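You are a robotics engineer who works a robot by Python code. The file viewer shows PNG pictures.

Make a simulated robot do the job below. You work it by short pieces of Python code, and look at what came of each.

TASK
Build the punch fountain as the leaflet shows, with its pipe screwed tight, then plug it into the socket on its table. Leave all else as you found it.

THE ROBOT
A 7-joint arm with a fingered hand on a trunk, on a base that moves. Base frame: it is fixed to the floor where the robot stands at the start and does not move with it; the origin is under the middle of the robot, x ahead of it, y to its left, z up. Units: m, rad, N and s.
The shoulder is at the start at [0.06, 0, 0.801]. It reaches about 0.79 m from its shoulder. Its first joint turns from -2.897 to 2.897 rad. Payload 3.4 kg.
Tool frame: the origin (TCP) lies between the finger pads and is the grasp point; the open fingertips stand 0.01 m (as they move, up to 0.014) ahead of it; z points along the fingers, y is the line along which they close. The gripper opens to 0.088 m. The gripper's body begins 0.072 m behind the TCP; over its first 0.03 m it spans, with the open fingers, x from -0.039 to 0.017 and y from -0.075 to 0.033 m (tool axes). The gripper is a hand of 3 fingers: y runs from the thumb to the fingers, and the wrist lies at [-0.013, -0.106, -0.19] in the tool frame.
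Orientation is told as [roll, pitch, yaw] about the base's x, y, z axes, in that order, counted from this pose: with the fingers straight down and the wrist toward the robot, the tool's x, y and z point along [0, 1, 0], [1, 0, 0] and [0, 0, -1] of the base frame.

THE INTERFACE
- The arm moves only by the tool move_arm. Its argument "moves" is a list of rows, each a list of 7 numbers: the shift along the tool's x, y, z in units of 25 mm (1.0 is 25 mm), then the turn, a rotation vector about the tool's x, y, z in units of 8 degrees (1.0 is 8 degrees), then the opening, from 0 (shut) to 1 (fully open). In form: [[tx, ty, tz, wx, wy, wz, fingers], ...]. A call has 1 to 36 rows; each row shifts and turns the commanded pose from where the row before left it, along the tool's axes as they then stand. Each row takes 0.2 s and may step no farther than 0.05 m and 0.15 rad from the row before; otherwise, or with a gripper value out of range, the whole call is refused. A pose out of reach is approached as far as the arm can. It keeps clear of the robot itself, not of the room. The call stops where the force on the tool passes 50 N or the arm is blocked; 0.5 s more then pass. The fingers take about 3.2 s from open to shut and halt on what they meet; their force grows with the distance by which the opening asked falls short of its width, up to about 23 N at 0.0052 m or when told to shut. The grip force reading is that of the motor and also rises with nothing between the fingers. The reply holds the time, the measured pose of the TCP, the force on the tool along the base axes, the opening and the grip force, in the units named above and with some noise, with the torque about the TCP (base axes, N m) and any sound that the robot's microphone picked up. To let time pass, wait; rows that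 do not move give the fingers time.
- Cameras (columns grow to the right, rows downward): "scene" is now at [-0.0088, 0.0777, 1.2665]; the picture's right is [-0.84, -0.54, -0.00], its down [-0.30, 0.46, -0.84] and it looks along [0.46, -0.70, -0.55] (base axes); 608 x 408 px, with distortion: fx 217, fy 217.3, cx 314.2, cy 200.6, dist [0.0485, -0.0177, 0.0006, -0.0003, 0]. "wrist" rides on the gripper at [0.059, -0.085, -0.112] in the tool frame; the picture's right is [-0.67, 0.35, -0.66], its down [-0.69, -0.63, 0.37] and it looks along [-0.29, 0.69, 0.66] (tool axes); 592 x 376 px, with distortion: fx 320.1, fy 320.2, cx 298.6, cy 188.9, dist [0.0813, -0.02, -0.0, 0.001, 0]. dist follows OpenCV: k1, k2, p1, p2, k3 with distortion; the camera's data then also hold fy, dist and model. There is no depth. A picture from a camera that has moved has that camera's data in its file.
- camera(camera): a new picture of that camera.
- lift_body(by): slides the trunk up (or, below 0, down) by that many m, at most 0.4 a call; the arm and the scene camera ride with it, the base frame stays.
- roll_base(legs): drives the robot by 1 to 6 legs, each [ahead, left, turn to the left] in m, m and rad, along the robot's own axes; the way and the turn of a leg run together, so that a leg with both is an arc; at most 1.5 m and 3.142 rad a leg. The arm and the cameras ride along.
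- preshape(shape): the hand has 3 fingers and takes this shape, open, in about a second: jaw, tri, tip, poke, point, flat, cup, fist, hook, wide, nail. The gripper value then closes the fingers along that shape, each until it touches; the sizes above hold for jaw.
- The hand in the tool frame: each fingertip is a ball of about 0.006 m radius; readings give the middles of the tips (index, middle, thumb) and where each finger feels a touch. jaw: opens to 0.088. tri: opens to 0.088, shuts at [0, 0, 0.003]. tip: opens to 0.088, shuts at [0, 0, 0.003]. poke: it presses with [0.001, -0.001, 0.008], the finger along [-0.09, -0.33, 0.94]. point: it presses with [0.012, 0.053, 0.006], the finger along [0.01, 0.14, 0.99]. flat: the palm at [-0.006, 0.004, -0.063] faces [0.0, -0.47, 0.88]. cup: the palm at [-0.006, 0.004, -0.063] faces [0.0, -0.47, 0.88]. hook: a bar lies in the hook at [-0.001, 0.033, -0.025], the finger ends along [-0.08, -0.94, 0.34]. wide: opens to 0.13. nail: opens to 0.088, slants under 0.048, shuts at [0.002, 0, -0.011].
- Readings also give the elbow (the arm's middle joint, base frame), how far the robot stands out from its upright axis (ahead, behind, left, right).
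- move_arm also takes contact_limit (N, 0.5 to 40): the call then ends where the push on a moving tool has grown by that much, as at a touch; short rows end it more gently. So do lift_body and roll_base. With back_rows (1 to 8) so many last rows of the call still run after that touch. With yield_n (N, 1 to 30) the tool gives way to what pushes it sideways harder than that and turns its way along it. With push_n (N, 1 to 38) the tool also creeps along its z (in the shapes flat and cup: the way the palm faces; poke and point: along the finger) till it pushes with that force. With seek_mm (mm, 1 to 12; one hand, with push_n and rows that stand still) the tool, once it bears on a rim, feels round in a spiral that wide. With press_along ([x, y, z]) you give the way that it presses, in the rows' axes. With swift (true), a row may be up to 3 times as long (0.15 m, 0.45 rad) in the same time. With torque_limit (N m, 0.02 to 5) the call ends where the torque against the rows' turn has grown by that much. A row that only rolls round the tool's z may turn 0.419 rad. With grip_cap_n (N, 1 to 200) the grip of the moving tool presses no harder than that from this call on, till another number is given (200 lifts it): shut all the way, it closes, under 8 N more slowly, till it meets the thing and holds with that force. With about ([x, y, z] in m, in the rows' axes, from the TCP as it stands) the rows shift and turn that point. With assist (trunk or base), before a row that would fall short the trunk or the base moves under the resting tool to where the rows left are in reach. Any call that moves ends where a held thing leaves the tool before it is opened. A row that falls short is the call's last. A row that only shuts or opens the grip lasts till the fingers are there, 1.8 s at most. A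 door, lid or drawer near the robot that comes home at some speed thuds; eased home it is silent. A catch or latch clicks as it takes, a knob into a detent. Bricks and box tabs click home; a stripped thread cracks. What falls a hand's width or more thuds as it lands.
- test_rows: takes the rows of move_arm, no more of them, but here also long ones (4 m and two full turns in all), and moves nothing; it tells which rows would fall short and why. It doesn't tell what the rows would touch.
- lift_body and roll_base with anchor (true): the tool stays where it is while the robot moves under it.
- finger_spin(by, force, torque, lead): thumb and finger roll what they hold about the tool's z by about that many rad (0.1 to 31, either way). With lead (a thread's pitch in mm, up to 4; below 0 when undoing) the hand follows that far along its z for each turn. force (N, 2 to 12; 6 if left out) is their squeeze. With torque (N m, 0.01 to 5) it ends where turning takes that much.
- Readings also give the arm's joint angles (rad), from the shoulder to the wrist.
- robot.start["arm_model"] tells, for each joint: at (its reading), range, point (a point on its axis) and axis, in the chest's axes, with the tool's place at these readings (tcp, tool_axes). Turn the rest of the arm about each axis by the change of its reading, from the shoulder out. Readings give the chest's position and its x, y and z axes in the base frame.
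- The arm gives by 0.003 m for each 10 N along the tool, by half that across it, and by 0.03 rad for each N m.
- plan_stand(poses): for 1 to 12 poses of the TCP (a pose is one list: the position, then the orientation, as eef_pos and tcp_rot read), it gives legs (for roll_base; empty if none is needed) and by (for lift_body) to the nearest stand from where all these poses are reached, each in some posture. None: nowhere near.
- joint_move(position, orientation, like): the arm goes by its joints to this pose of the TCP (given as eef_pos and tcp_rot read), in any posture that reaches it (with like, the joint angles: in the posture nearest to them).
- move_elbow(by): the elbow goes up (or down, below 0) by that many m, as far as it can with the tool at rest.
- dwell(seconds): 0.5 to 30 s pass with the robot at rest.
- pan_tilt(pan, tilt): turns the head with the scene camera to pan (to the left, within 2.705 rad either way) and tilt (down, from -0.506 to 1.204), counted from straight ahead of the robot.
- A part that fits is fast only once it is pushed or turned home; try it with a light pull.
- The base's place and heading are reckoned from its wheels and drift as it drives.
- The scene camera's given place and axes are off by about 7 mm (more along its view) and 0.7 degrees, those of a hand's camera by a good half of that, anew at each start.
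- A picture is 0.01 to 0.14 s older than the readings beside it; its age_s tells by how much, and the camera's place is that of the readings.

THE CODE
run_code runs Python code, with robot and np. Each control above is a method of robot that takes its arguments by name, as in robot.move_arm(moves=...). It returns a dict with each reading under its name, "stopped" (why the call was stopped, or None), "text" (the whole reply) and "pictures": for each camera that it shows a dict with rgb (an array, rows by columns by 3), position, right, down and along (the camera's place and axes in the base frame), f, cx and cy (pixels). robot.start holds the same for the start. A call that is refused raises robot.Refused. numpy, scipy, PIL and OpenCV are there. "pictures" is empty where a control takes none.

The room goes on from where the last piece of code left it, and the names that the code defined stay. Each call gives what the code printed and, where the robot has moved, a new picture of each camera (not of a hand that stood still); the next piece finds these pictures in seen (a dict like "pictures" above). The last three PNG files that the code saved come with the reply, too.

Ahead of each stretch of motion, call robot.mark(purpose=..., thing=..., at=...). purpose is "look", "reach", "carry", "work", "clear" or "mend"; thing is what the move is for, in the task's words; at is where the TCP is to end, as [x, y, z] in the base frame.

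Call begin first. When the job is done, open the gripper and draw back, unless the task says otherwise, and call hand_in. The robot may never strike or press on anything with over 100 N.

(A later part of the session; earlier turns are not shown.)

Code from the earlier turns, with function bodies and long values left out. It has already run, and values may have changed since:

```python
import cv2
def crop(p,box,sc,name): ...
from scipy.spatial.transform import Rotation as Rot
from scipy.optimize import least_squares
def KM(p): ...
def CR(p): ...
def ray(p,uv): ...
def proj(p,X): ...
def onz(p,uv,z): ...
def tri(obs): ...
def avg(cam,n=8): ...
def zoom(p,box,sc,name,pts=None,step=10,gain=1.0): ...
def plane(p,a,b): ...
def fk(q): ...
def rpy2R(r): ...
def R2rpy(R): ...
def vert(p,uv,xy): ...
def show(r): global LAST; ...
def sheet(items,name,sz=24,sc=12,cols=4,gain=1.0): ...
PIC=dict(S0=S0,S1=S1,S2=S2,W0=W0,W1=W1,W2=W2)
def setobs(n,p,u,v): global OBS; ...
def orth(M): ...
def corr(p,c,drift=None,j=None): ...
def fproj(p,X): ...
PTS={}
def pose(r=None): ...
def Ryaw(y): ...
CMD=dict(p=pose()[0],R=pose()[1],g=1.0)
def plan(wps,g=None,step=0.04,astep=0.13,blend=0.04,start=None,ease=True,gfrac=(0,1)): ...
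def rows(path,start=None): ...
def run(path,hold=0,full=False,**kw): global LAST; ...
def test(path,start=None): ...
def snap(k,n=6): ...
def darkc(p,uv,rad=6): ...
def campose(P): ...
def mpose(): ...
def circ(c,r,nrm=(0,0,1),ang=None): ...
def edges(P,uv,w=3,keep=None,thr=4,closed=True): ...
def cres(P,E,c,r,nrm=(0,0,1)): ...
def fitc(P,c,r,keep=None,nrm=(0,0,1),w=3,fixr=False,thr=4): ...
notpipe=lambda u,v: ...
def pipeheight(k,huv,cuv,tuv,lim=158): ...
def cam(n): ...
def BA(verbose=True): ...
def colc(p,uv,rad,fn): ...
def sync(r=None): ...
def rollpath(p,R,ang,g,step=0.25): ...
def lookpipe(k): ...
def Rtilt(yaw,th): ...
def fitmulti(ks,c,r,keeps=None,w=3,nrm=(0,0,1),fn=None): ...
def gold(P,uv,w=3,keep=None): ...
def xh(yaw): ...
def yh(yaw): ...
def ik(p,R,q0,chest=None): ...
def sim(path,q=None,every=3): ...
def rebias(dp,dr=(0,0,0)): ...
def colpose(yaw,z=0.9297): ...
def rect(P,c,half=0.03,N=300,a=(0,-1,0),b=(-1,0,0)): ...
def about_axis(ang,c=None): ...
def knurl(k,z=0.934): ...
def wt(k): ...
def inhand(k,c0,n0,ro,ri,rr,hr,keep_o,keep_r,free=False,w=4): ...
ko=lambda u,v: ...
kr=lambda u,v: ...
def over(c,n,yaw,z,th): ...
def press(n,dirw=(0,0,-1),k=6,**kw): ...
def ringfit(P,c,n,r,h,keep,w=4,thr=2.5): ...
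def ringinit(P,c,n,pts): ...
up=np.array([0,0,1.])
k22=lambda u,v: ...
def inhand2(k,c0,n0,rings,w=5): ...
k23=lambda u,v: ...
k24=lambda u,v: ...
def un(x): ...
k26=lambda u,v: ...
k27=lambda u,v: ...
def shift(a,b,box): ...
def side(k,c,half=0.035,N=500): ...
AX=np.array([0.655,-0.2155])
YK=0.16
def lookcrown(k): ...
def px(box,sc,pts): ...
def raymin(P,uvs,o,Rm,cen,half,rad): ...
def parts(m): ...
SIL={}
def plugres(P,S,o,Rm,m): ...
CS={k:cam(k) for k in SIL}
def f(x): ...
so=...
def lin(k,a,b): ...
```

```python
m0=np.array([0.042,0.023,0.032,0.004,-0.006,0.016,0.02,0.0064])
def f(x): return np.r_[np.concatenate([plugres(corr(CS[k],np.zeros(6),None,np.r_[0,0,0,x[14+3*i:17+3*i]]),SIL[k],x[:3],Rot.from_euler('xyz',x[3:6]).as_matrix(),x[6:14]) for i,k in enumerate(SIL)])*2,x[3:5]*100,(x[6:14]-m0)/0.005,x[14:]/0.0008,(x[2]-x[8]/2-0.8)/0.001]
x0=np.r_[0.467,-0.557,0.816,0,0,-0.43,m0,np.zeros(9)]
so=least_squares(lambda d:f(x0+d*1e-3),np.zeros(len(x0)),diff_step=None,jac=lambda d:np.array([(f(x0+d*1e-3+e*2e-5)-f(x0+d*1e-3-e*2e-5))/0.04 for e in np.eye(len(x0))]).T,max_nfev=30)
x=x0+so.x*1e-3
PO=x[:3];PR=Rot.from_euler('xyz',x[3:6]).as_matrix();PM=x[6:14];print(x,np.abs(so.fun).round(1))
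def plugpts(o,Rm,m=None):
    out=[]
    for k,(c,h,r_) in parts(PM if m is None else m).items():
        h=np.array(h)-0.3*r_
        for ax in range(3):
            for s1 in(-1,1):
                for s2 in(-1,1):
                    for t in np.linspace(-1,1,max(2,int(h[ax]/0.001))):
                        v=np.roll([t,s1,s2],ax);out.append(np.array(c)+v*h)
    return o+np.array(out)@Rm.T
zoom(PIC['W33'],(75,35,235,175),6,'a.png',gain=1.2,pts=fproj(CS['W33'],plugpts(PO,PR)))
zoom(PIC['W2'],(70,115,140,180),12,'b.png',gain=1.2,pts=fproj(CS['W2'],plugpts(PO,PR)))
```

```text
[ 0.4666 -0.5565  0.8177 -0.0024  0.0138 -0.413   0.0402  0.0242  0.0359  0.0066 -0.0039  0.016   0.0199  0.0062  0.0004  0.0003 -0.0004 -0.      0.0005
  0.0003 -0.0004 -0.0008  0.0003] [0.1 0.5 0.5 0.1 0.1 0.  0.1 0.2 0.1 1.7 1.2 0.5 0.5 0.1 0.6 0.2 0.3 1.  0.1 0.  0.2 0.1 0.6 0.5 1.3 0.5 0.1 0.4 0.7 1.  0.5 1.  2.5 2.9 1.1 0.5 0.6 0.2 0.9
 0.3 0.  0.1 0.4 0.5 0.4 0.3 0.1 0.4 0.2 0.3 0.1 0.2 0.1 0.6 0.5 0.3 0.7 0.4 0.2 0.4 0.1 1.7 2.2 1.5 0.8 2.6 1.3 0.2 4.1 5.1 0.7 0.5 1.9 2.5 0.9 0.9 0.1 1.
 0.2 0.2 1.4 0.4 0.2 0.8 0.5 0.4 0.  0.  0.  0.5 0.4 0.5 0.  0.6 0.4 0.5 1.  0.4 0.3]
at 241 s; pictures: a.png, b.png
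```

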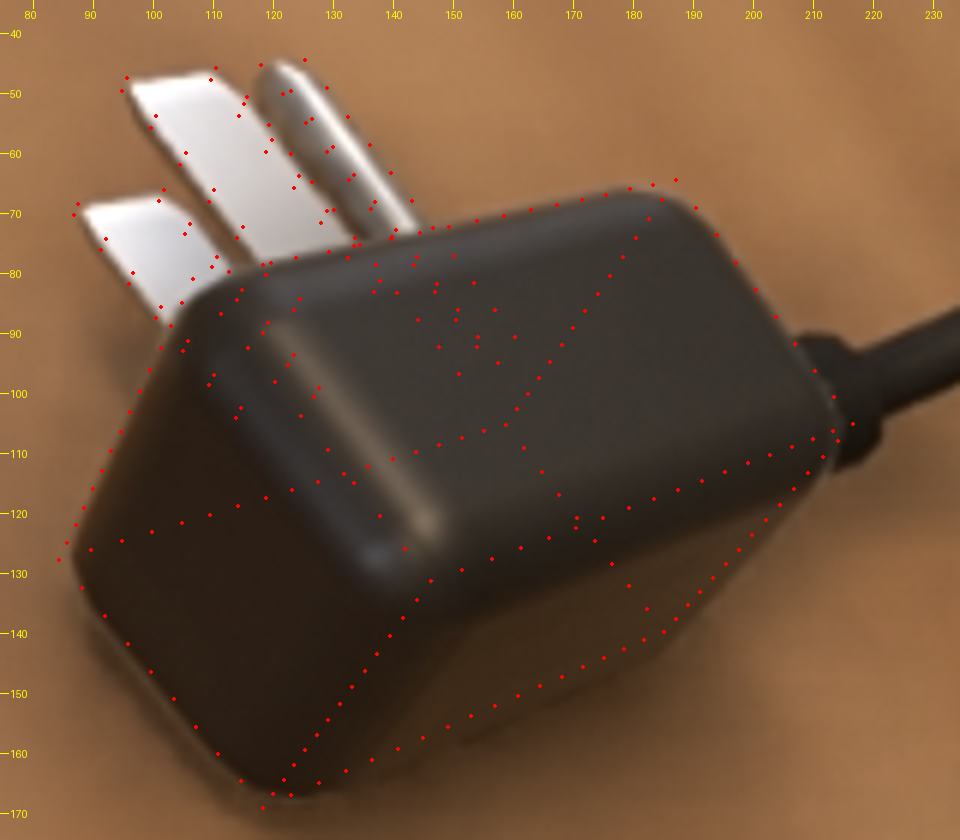

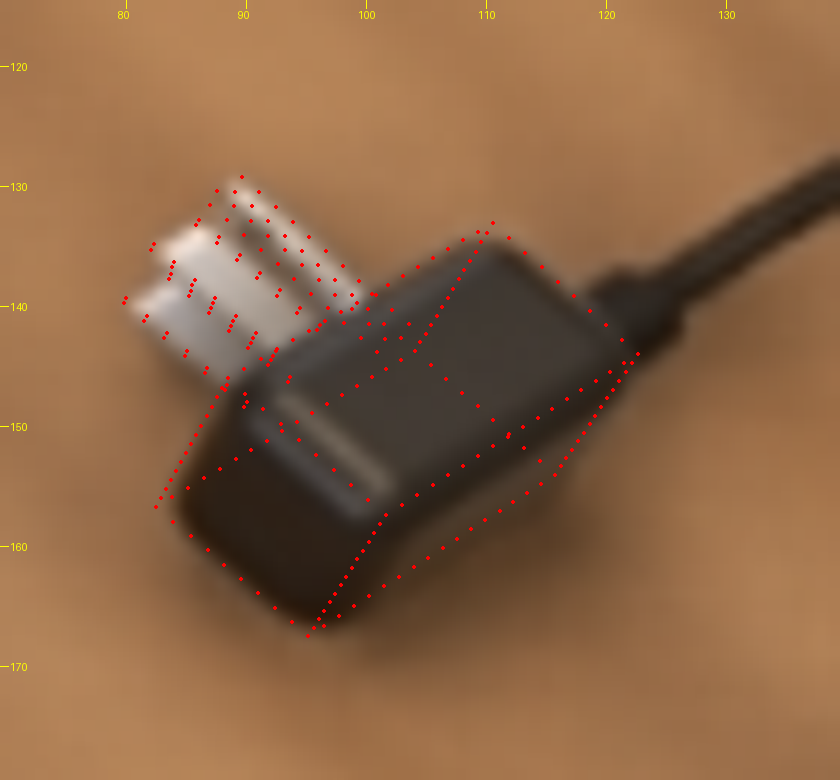

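```python
gx,e=tri([(CS['W32'],(212.5,142)),(CS['W33'],(215,100.5)),(CS['W2'],(124,140))]);print('grommet',PR.T@(gx-PO),e)
HS=-0.404;nS=yh(HS);lS=xh(HS)
RT=np.array([-up,nS,-lS]).T;print(np.linalg.det(RT))
SC0=(PTS['sL']+PTS['sR'])/2*2/3+PTS['gnd']/3
def plug_at(gap): return SC0-nS*(PM[1]/2+gap)
for thd in(25,30,35,40):
    th_=np.radians(thd);Rg=Rtilt(-0.413,th_);pg=PO+PR@np.array([0,0,0.012])
    Rip=Rg.T@PR;oip=Rg.T@(PO-pg);Rt=RT@Rip.T
    path=plan([(CMD['p']-0.06*xh(YK)+[0,0,0.05],CMD['R']),(pg+[0,0,0.04],Rg),(pg,Rg),(pg+[0,0,0.04],Rg),(plug_at(0.05)-Rt@oip,Rt),(plug_at(-0.012)-Rt@oip,Rt)],step=0.1,astep=0.3,blend=0.002,ease=False)
    print(thd);q=sim(path,every=99);test(path)
SC=cam('S2')
print('leg',[onz(SC,uv,z) for uv,z in[((400,271),0.75),((372,306),0.1)]],'base',[onz(SC,uv,0.3) for uv in[(388,309),(281,338)]])
```

```text
grommet [ 0.034  -0.0034  0.0018] [0.0007, 0.0005, 0.0005]
1.0000000000000002
25
0 [ 0.13  0.41  0.15  1.43  0.96  1.16 -0.58] e 0.0000 elbow [ 0.28 -0.34  1.23] wrist [ 0.57 -0.44  1.18]
13 [ 0.56  1.43 -0.22  0.24  1.12  1.57  1.41] e 0.0226 elbow [ 0.31 -0.49  1.  ] wrist [ 0.49 -0.75  1.01]
would fall short: row 14 (row 14: the arm is stretched; short by 0.04 m and 0.052 rad; no clear posture reaches the last pose from here; it does with the base 0.1 m ahead and 0.0 to the left; it does with the tool turned by [0.0, 0.0, -0.524] rad about the base axes; with assist the robot looks for a place from which the rows are in reach)
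fingertips at the last pose, as now bent (base frame): [[0.662, -0.666, 0.888], [0.653, -0.655, 0.887], [0.659, -0.663, 0.917]]
30
0 [ 0.13  0.41  0.16  1.44  0.96  1.16 -0.58] e 0.0000 elbow [ 0.28 -0.34  1.23] wrist [ 0.57 -0.44  1.18]
13 [ 0.56  1.43 -0.24  0.25  1.16  1.53  1.45] e 0.0118 elbow [ 0.31 -0.49  1.01] wrist [ 0.49 -0.75  1.01]
would fall short: row 14 (row 14: the arm is stretched; short by 0.019 m and 0.017 rad; no clear posture reaches the last pose from here; it does with the base 0.1 m ahead and 0.0 to the left; it does with the tool turned by [0.209, -0.297, -0.367] rad about the base axes; with assist the robot looks for a place from which the rows are in reach)
fingertips at the last pose, as now bent (base frame): [[0.662, -0.667, 0.888], [0.653, -0.655, 0.887], [0.658, -0.663, 0.917]]
35
0 [ 0.13  0.41  0.16  1.44  0.97  1.16 -0.59] e 0.0000 elbow [ 0.28 -0.34  1.23] wrist [ 0.57 -0.44  1.18]
13 [ 0.55  1.4  -0.27  0.31  1.18  1.48  1.47] e 0.0011 elbow [ 0.32 -0.49  1.01] wrist [ 0.49 -0.75  1.01]
every row is in reach
fingertips at the last pose, as now bent (base frame): [[0.662, -0.667, 0.888], [0.654, -0.655, 0.887], [0.659, -0.663, 0.917]]
40
0 [ 0.13  0.41  0.16  1.44  0.97  1.16 -0.59] e 0.0000 elbow [ 0.28 -0.34  1.23] wrist [ 0.57 -0.45  1.18]
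13 [ 0.49  1.19 -0.27  0.7   1.21  1.34  1.36] e 0.0001 elbow [ 0.32 -0.48  1.07] wrist [ 0.48 -0.74  1.01]
every row is in reach
fingertips at the last pose, as now bent (base frame): [[0.662, -0.668, 0.889], [0.655, -0.654, 0.888], [0.659, -0.663, 0.918]]
leg [array([ 0.2854, -0.5679,  0.75  ]), array([ 0.3407, -0.663 ,  0.1   ])] base [array([ 0.262 , -0.6386,  0.3   ]), array([ 0.4644, -0.1536,  0.3   ])]
at 241 s; pictures: scene, wrist
```

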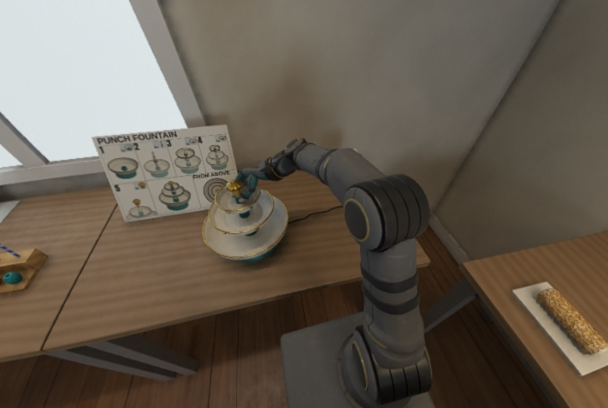

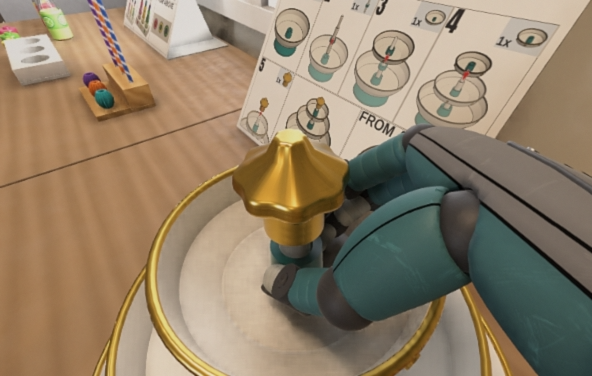

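```python
TP=np.radians(42);YG=-0.413;Rg=Rtilt(YG,TP);pg=PO+PR@np.array([0.0005,-0.004,0.011])
robot.mark(purpose='clear',thing='small bowl',at=(CMD['p']-0.06*xh(YK)+[0,0,0.06]).tolist())
r=run([(CMD['p'],CMD['R'],0.36)]);print(r.get('heard'),r.get('touch'));sync()
path=plan([(CMD['p']-0.06*xh(YK)+[0,0,0.062],CMD['R']),(pg+[0.04,0.06,0.19],Rtilt(-0.3,TP)),(pg+[0,0,0.04],Rg)],g=0.68,blend=0.04,gfrac=(0.1,0.7))
print(np.array([np.r_[np.linalg.norm(a[0][:2]-AX),a[0][2]] for a in path]).T)
sim(path+plan([(pg,Rg)],start=path[-1][:2]));test(path)
robot.mark(purpose='reach',thing='plug',at=pg.tolist())
r=run(path,full=True)
snap(44);C=cam('W44');print(mpose()[0]-CMD['p'])
zoom(PIC['W44'],(0,0,592,376),2,'a.png',step=40)
zoom(PIC['W44'],(200,210,380,370),6.5,'b.png',gain=1.4,pts=fproj(C,plugpts(PO,PR)))
zoom(PIC['S44'],(190,130,400,280),5.5,'c.png',gain=1.3)
```

```text
rows 1 err [-0.      0.0003  0.0015] [-0.0004 -0.0019 -0.0004]
{'stopped': None, 't': 242.7, 'eef_pos': [0.6565, -0.2164, 1.0118], 'tcp_rot': [0.8, -0.002, 0.166], 'contact_force': [-0.5, 0.4, 0.0], 'moment': [-0.01, -0.02, 0.01], 'opening': 0.0314, 'gripper_force': 0.1, 'joint angles': [0.042, 0.377, 0.223, 1.621, 1.035, 0.967, -0.661]}
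None [None, [-0.0156, 0.0475, -0.0295], None]
[[0.0114 0.0311 0.0621 0.0972 0.1328 0.1698 0.2074 0.2453 0.2834 0.3184 0.3411 0.3581 0.3751 0.3873 0.3935]
 [1.0219 1.0423 1.0648 1.065  1.0572 1.0495 1.0418 1.0341 1.0264 1.0099 0.9781 0.9426 0.9071 0.8815 0.8687]]
0 [ 0.05  0.38  0.21  1.59  1.02  1.   -0.64] e 0.0000 elbow [ 0.28 -0.32  1.23] wrist [ 0.58 -0.39  1.14]
3 [ 0.18  0.34  0.13  1.49  0.98  1.18 -0.59] e 0.0000 elbow [ 0.27 -0.34  1.24] wrist [ 0.55 -0.46  1.19]
6 [ 0.35  0.2   0.01  1.74  1.03  1.2  -0.75] e 0.0000 elbow [ 0.23 -0.33  1.25] wrist [ 0.45 -0.53  1.17]
9 [ 0.52  0.2  -0.12  1.84  1.05  1.22 -0.91] e 0.0000 elbow [ 0.21 -0.35  1.25] wrist [ 0.37 -0.6   1.14]
12 [ 0.63  0.43 -0.16  1.89  1.17  1.15 -1.22] e 0.0000 elbow [ 0.23 -0.4   1.22] wrist [ 0.33 -0.63  1.04]
15 [ 0.68  0.64 -0.14  1.87  1.27  1.09 -1.42] e 0.0000 elbow [ 0.25 -0.44  1.19] wrist [ 0.31 -0.64  0.96]
every row is in reach
fingertips at the last pose, as now bent (base frame): [[0.486, -0.562, 0.87], [0.482, -0.571, 0.861], [0.444, -0.547, 0.868]]
rows 15 err [-0.0009  0.0038  0.0002] [-0.0046  0.002  -0.004 ]
t: 247.0
eef_pos: [0.4647, -0.5566, 0.8689]
tcp_rot: [0.728, 0.0, -0.417]
contact_force: [0.4, 0.4, 0.8]
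moment: [-0.01, 0.0, 0.01]
opening: 0.0596
gripper_force: 0.0
shape: jaw
fingertips: [[0.0042, 0.036, 0.0043], [-0.0094, 0.0365, 0.0032], [0.0005, -0.0366, 0.0028]]
joint angles: [0.674, 0.518, -0.148, 1.892, 1.218, 1.114, -1.314]
elbow: [0.2377, -0.4156, 1.2088]
joints allow a turn about the tool's z of: [2.793, -1.745]
trunk travel left (down, up): [-0.473, 0.117]
robot x, y, heading: [0.1083, -0.2555, -0.379]
stands out: [0.502, 0.272, 0.281, 0.337]
chest position: [0.1085, -0.2552, 0.9988]
chest axes: [[0.9293, -0.3692, 0.0003], [0.3692, 0.9293, -0.0001], [-0.0003, 0.0002, 1.0]]
head pan, tilt: [-0.25, 0.799]
[-0.0002  0.0026  0.001 ]
at 247 s; pictures: scene, wrist, a.png, b.png, c.png
```

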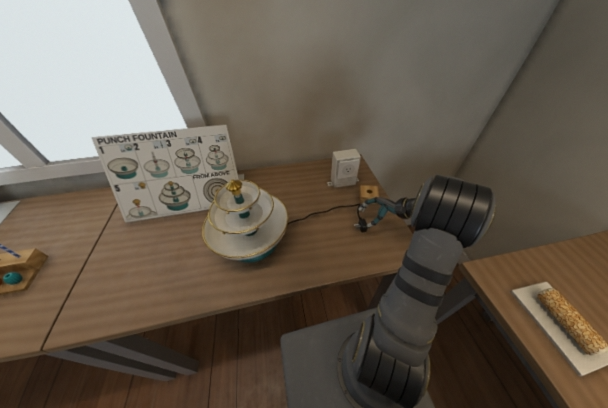

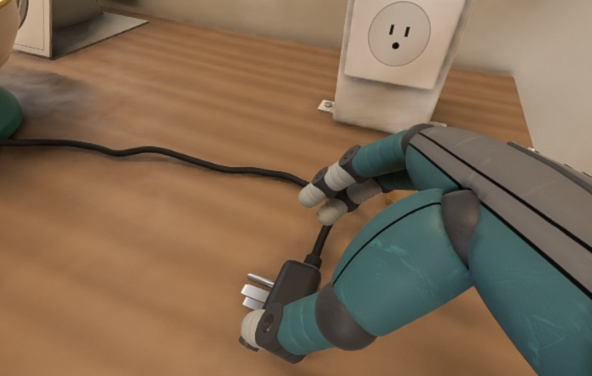

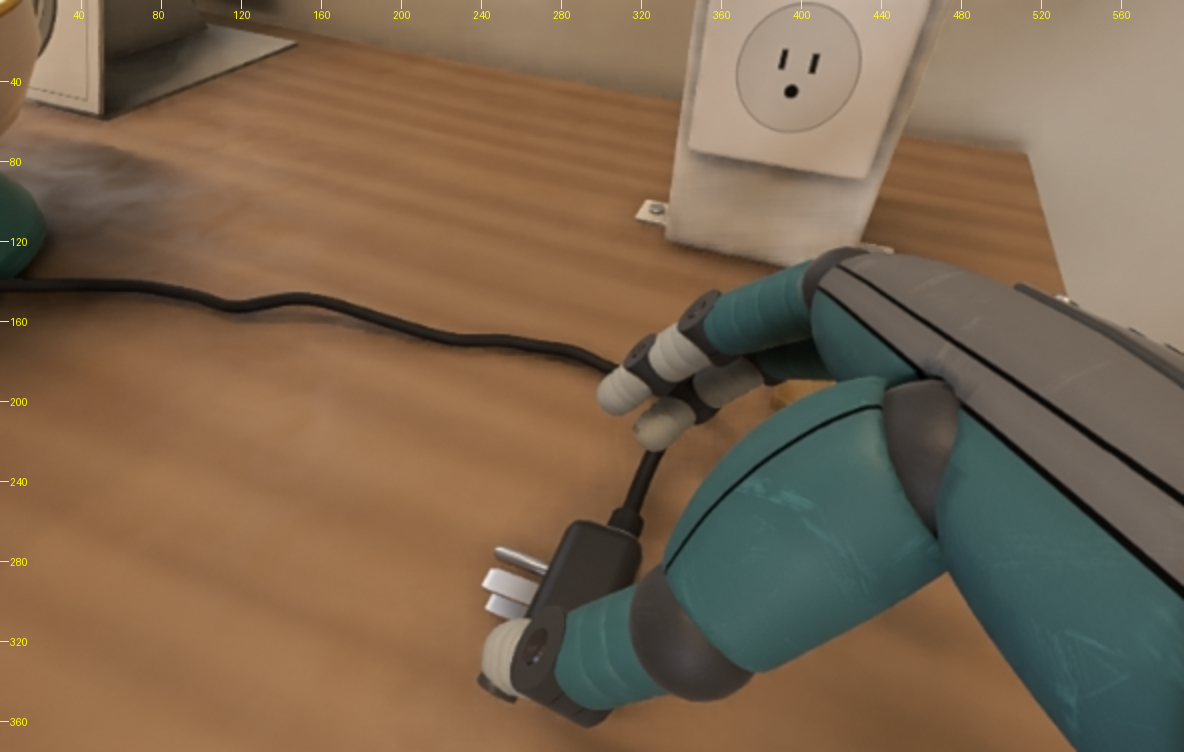

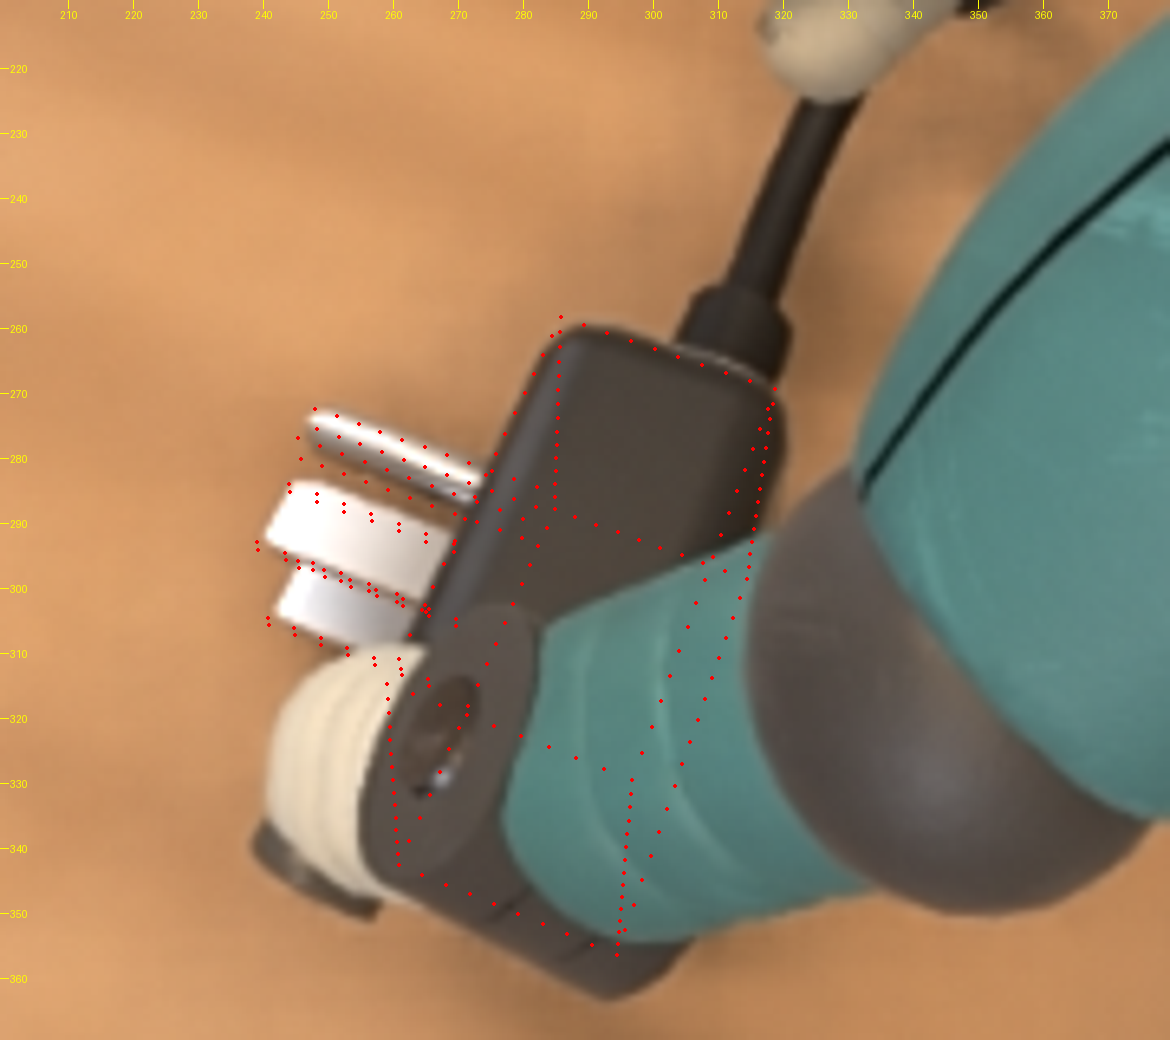

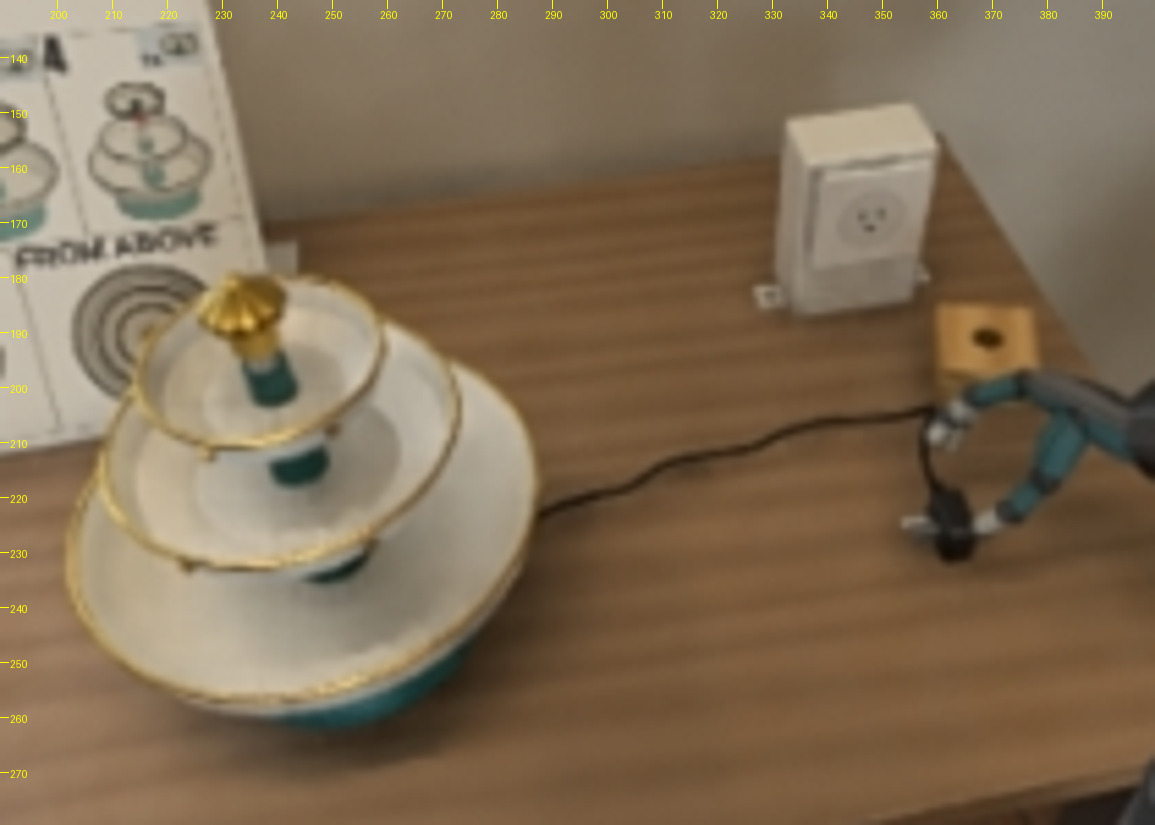

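```python
for n in('gnd','sL','sR'):
    uv=darkc(PIC['W44'],fproj(cam('W44'),PTS[n]),8);print(n,uv,fproj(cam('W44'),PTS[n]));setobs(n,'W44',*uv)
setobs('tcorner','W44',513.3,76.3);setobs('screw','W44',327.7,103.8)
BA(verbose=['gnd','sL','sR'])
SIL['W44']={k:px((200,210),6.5,v) for k,v in dict(body=[(450,548),(500,435),(535,357),(570,326),(630,332),(785,415),(778,480)],bU=[(278,508),(315,480),(400,508),(445,526),(340,572)],bD=[(287,590),(320,631)],g=[(306,418),(380,428),(460,459),(370,466),(440,494)]).items()}
CS={k:cam(k) for k in SIL}
def lsq(f,x0,n=30):
    so=least_squares(lambda d:f(x0+d*1e-3),np.zeros(len(x0)),jac=lambda d:np.array([(f(x0+d*1e-3+e*2e-5)-f(x0+d*1e-3-e*2e-5))/0.04 for e in np.eye(len(x0))]).T,max_nfev=n,loss='soft_l1',x_scale='jac')
    return x0+so.x*1e-3,so
x,so=lsq(f,np.r_[PO,0,0,-0.413,PM,np.zeros(12)])
PO=x[:3];PR=Rot.from_euler('xyz',x[3:6]).as_matrix();PM=x[6:14];print(x,np.abs(so.fun).round(1))
gx,e=tri([(CS['W32'],(211,142)),(CS['W33'],(214,101)),(CS['W44'],(313.5,259.5))]);print('grommet',PR.T@(gx-PO),e)
```

```text
gnd (395.1586079600188, 45.27401502758954) [394.4152  46.0534]
sL (391.21516440618586, 29.25606326009709) [390.5522  30.0076]
sR (406.6120948216591, 31.3734259736193) [405.8627  32.1646]
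gnd [ 0.663  -0.654   0.8925] [0.0008 0.0006 0.0009]
sL [ 0.6656 -0.6482  0.9043] [0.0008 0.0006 0.0009]
sR [ 0.6606 -0.6599  0.9043] [0.0008 0.0006 0.0009]
{'S': array([-0.0113, -0.0025,  0.0031,  0.0016, -0.0022, -0.0005]), 'W': array([ 0.0018,  0.0012, -0.0005, -0.0028, -0.0006,  0.0028]), 'D': array([ 0.0018, -0.0036,  0.0004])} [0.0024 0.0027 0.0019 0.0024 0.002  0.0015 0.0018 0.0015 0.0013 0.0005 0.0005 0.0008 0.0014 0.0018 0.0024]
rms 0.46071328104145387 [] tool/known [ 1.8  0.6 -0.5 -0.8  0.6  1.  -1.6  0.4  0.2 -0.3]
W16 [ 0.3 -0.2  0.2  0.5  0.3 -0.6]; W2 [-0.1 -0.1 -0.5 -0.1 -0.1  0. ]; W22 [ 0.  -0.3  0.   0.8  0.1  0.3]; W3 [-0.2  0.7  0.1 -0.8  0.2  0. ]; W32 [-0.1 -0.3  0.4 -0.   0.6  0.1]; W33 [ 0.   0.  -0.  -0.1 -0.  -0.1]; W4 [ 0.1  0.   0.1  0.  -0.1 -0.1]; W44 [ 0.5  0.3  0.5  0.   0.2 -0.3]; W6 [ 0.5 -0.2 -0.   0.1  0.7  0.1]; W7 [ 0.2  0.4  0.1 -0.2  0.2 -0.2]; W8 [-0.   0.4 -0.  -0.5 -0.  -0.2]; W9 [-1.2 -0.4 -0.   0.5 -1.1  0.4]; 
[ 0.4666 -0.557   0.8176 -0.0038  0.0081 -0.4142  0.0402  0.024   0.0356  0.0064 -0.0037  0.0162  0.0201  0.0063  0.0004 -0.0001 -0.0004 -0.      0.
  0.0002  0.      0.0001  0.0002 -0.0004 -0.0001  0.0001] [0.2 0.5 0.4 0.  0.2 0.  0.3 0.2 0.1 1.9 1.4 0.5 0.6 0.3 0.8 0.2 0.3 0.8 0.1 0.2 0.2 0.  0.  0.1 1.2 0.5 0.2 0.5 0.1 0.6 0.2 0.3 3.1 3.4 0.9 0.2 0.4 0.2 0.9
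 0.2 0.1 0.1 0.2 0.6 0.4 0.4 0.2 0.3 0.2 0.3 0.2 0.2 0.1 0.2 0.1 0.3 0.8 0.4 0.2 0.1 0.5 2.1 2.6 1.2 0.3 0.9 0.4 0.  5.9 6.8 0.5 0.2 0.7 0.8 0.5 0.  0.2 0.1
 0.6 1.6 0.7 0.  0.2 0.9 0.2 1.2 0.5 0.1 0.9 0.4 0.7 0.2 0.4 0.7 2.5 3.2 1.8 1.1 0.4 0.8 0.4 0.2 0.7 0.5 0.5 0.  0.  0.  0.5 0.1 0.5 0.  0.1 0.3 0.  0.2 0.2
 0.5 0.1 0.1 0.2]
grommet [ 0.034  -0.0023  0.0005] [0.0005, 0.0001, 0.0004]
at 247 s; pictures: none, as the robot has not moved
```

```python
rebias(np.array([-0.0005,0.003,0.0005]),[-0.003,0.001,-0.003])
pg=PO+PR@np.array([0.0007,0.001,0.011])
robot.mark(purpose='reach',thing='plug',at=pg.tolist())
r=robot.preshape(shape='tip');CMD['g']=1.0
r=run(plan([(pg,Rg)],g=0.62,step=0.012));print(r.get('touch'),r['fingertips'],mpose()[0]-CMD['p'])
snap(45);C=cam('W45');p,R=mpose()
print([PR.T@(p+R@np.array(t)-PO) for t in r['fingertips']])
zoom(PIC['W45'],(200,170,380,350),6,'a.png',gain=1.3,pts=fproj(C,plugpts(PO,PR)))
```

```text
rows 6 err [-0.0005 -0.0005 -0.    ] [-0.0046  0.002  -0.004 ]
{'stopped': None, 't': 249.8, 'eef_pos': [0.4672, -0.5569, 0.8286], 'tcp_rot': [0.728, 0.0, -0.417], 'contact_force': [1.2, -0.5, -0.3], 'moment': [-0.02, -0.01, 0.0], 'opening': 0.0547, 'gripper_force': 0.1, 'joint angles': [0.689, 0.63, -0.124, 1.88, 1.276, 1.075, -1.417]}
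None [[0.0001, 0.0341, 0.0028], [-0.0076, -0.0033, -0.0398], [-0.0005, -0.0336, 0.0015]] [-0.0009 -0.0016 -0.0011]
[array([0.0347, 0.001 , 0.0081]), array([-0.0031, -0.0331,  0.0343]), array([-0.0331,  0.    ,  0.0082])]
at 250 s; pictures: scene, wrist, a.png
```

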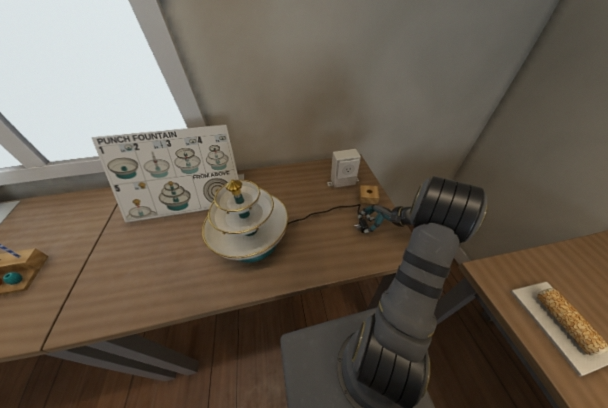

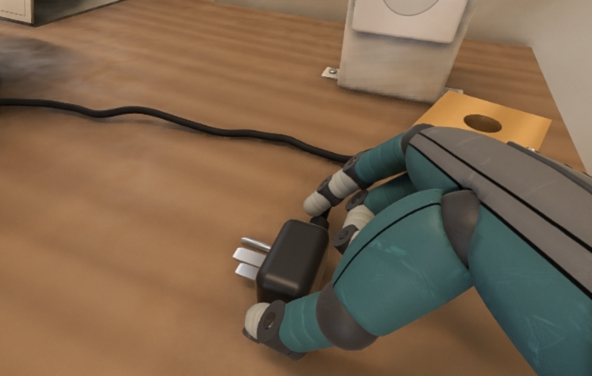

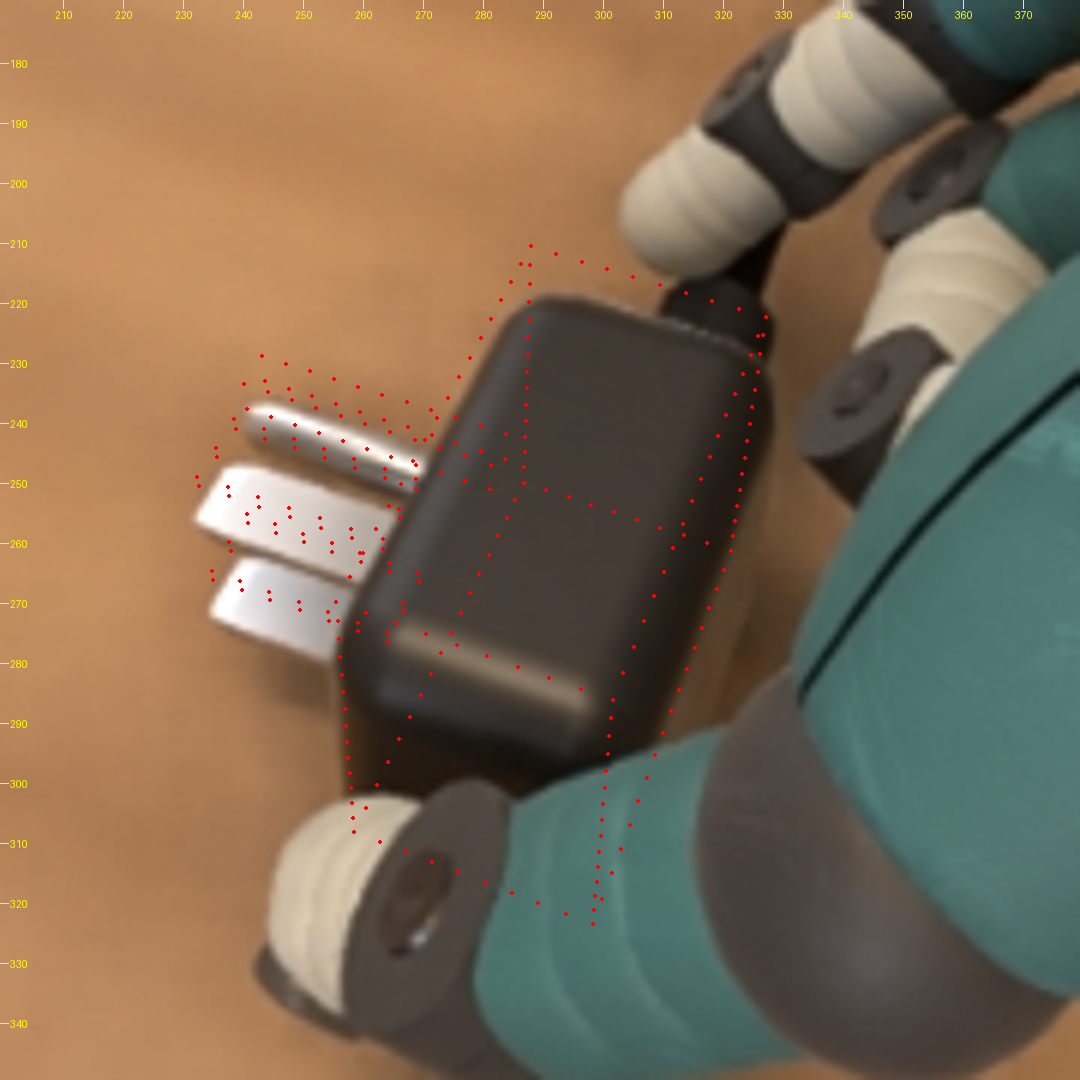

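```python
from scipy.spatial import ConvexHull
gi=np.arange(400)+.5;SPH=np.c_[np.cos(np.pi*(1+5**.5)*gi)*np.sqrt(1-(1-gi/200)**2),np.sin(np.pi*(1+5**.5)*gi)*np.sqrt(1-(1-gi/200)**2),1-gi/200]
SG=np.array([[a,b,c] for a in(-1,1) for b in(-1,1) for c in(-1,1)])
def outline(P,o,Rm,part,ds=2.0):
    c,h,r_=part;X=(np.array(c)+(SG*(np.array(h)-r_))[:,None]+r_*SPH[None]).reshape(-1,3);uv=fproj(P,o+X@Rm.T);H=uv[ConvexHull(uv).vertices];H2=np.vstack([H,H[:1]])
    S=np.r_[0,np.cumsum(np.linalg.norm(np.diff(H2,axis=0),axis=1))];t=np.arange(0,S[-1],ds)
    return np.c_[np.interp(t,S,H2[:,0]),np.interp(t,S,H2[:,1])],H.astype(np.float32)
def plugsil(P,o,Rm,keep,w):
    pt=parts(PM);ol={k:outline(P,o,Rm,v,3 if k=='body' else 1.5) for k,v in pt.items()};S={}
    for k,(uv,H) in ol.items():
        kp=lambda u,v:keep(u,v) and all(cv2.pointPolygonTest(ol[j][1],(float(u),float(v)),True)<-2 for j in ol if j!=k)
        S[k]=edges(P,uv,w if k=='body' else min(w,2),kp,6)
    return S
def fitplug(P,o,Rm,keep,prior=None,ws=(4,2,1.6),extra=None):
    for w in ws:
        S=plugsil(P,o,Rm,keep,w)
        def g(x):
            o2=o+x[:3];R2=Rot.from_rotvec(x[3:]*30).as_matrix()@Rm
            return np.r_[plugres(P,S,o2,R2,PM)*2,prior(o2,R2) if prior else []]
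        x,so=lsq(g,np.zeros(6),15);o=o+x[:3];Rm=Rot.from_rotvec(x[3:]*30).as_matrix()@Rm
    print('plug',o,'med %.2f'%(np.median(np.abs(so.fun))/2),{k:len(v) for k,v in S.items()},'sd',np.sqrt(np.diag(np.linalg.inv(so.jac.T@so.jac)))*[1,1,1,1.7,1.7,1.7])
    return o,Rm,np.vstack([v for v in S.values() if len(v)])
k45=lambda u,v:v<297-(u-285)*0.3*(u>285)-4*(u>285) and not(u>307 and v<233)
o,Rm,E=fitplug(C,PO-0.0035*PR[:,0],PR,k45,prior=lambda o,R:np.r_[(o[2]-0.8176)/0.0003,R[2,:2]/0.003])
print(PR.T@(o-PO),Rot.from_matrix(Rm).as_euler('xyz'));print([Rm.T@(p+R@np.array(t)-o) for t in r['fingertips']])
print('screw',fproj(C,PTS['screw']),fproj(C,PTS['tab1']),fproj(C,PTS['plBR']))
zoom(PIC['W45'],(200,170,380,350),6,'a.png',gain=1.3,pts=E)
zoom(PIC['W45'],(310,20,470,100),6,'b.png',pts=fproj(C,np.array([PTS[n] for n in('screw','tab1','tab2','plBR')])))
```

```text
plug [ 0.4631 -0.5555  0.817 ] med 0.27 {'body': 27, 'bU': 19, 'bD': 14, 'g': 1} sd [0.5183 0.2534 0.6514 0.5407 0.2973 0.702 ]
[-0.0038  0.     -0.0006] [ 0.1058 -0.0016 -0.3948]
[array([0.0385, 0.0012, 0.0082]), array([ 0.0004, -0.0291,  0.0383]), array([-0.0292,  0.0015,  0.009 ])]
screw [331.6337  69.1926] [319.8253  75.2592] [449.6488  38.4582]
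at 250 s; pictures: a.png, b.png
```

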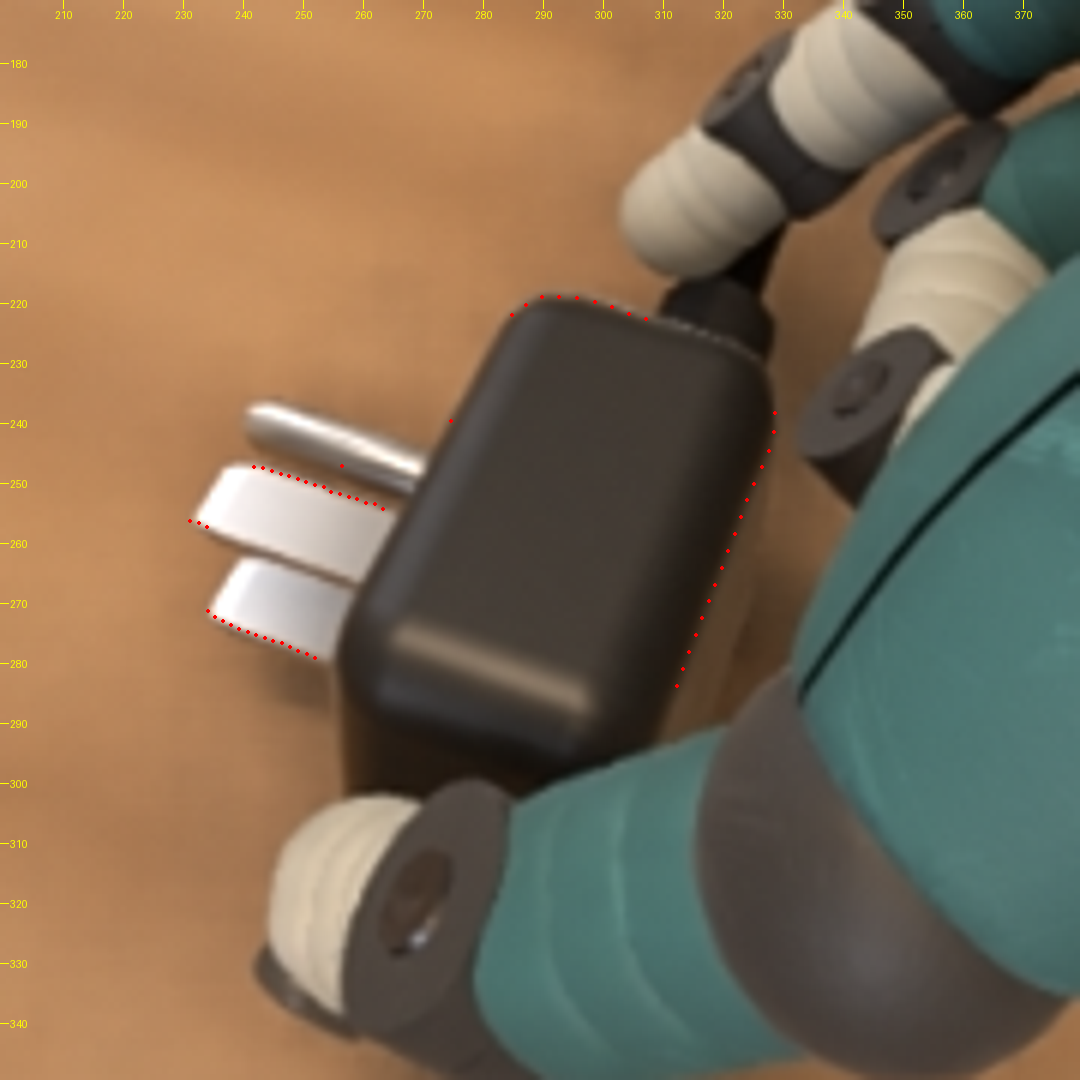

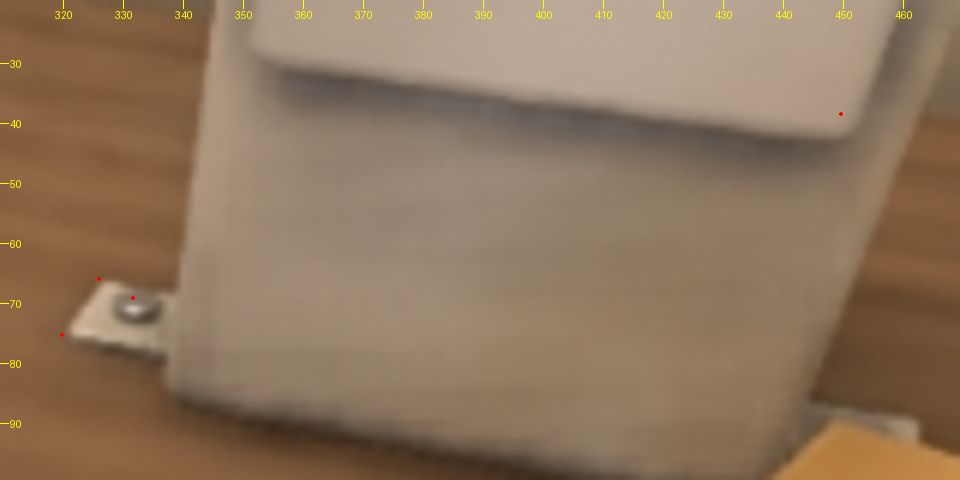

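```python
q=CMD['p']+PR@np.array([-0.003,0.001,0.0])
r=run([(q,CMD['R'],0.58),(q,CMD['R'],0.0)],hold=2,grip_cap_n=20,full=True)
snap(46);C=cam('W46');p,R=mpose()
print([PR.T@(p+R@np.array(t)-(PO-0.003*PR[:,0])) for t in r['fingertips']])
zoom(PIC['W46'],(200,170,380,350),6,'a.png',gain=1.0)
```

```text
rows 4 err [-0.001  -0.0008  0.0021] [-0.0046  0.002  -0.004 ]
t: 251.3
eef_pos: [0.4644, -0.555, 0.8307]
tcp_rot: [0.728, 0.0, -0.417]
contact_force: [0.2, 0.5, 0.9]
mean force: [0.07, 0.31, 0.78]
moment: [0.01, 0.01, 0.04]
opening: 0.0329
gripper_force: 20.0
shape: tip
fingertips: [[0.0001, 0.0234, 0.0032], [-0.0068, -0.0028, -0.0481], [-0.0005, -0.0235, 0.0017]]
touch: [[0.0003, 0.0202, 0.0031], -, [0.0008, -0.0205, 0.0029]]
joint angles: [0.691, 0.62, -0.126, 1.895, 1.276, 1.075, -1.422]
elbow: [0.2469, -0.4365, 1.1928]
joints allow a turn about the tool's z of: [2.967, -1.745]
trunk travel left (down, up): [-0.473, 0.117]
robot x, y, heading: [0.1083, -0.2555, -0.379]
stands out: [0.485, 0.272, 0.281, 0.336]
chest position: [0.1085, -0.2551, 0.9988]
chest axes: [[0.9293, -0.3692, 0.0004], [0.3692, 0.9293, -0.0001], [-0.0003, 0.0002, 1.0]]
head pan, tilt: [-0.25, 0.799]
[array([0.0245, 0.0028, 0.0083]), array([-0.0021, -0.0366,  0.0416]), array([-0.0224,  0.0015,  0.0087])]
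at 251 s; pictures: scene, wrist, a.png
```

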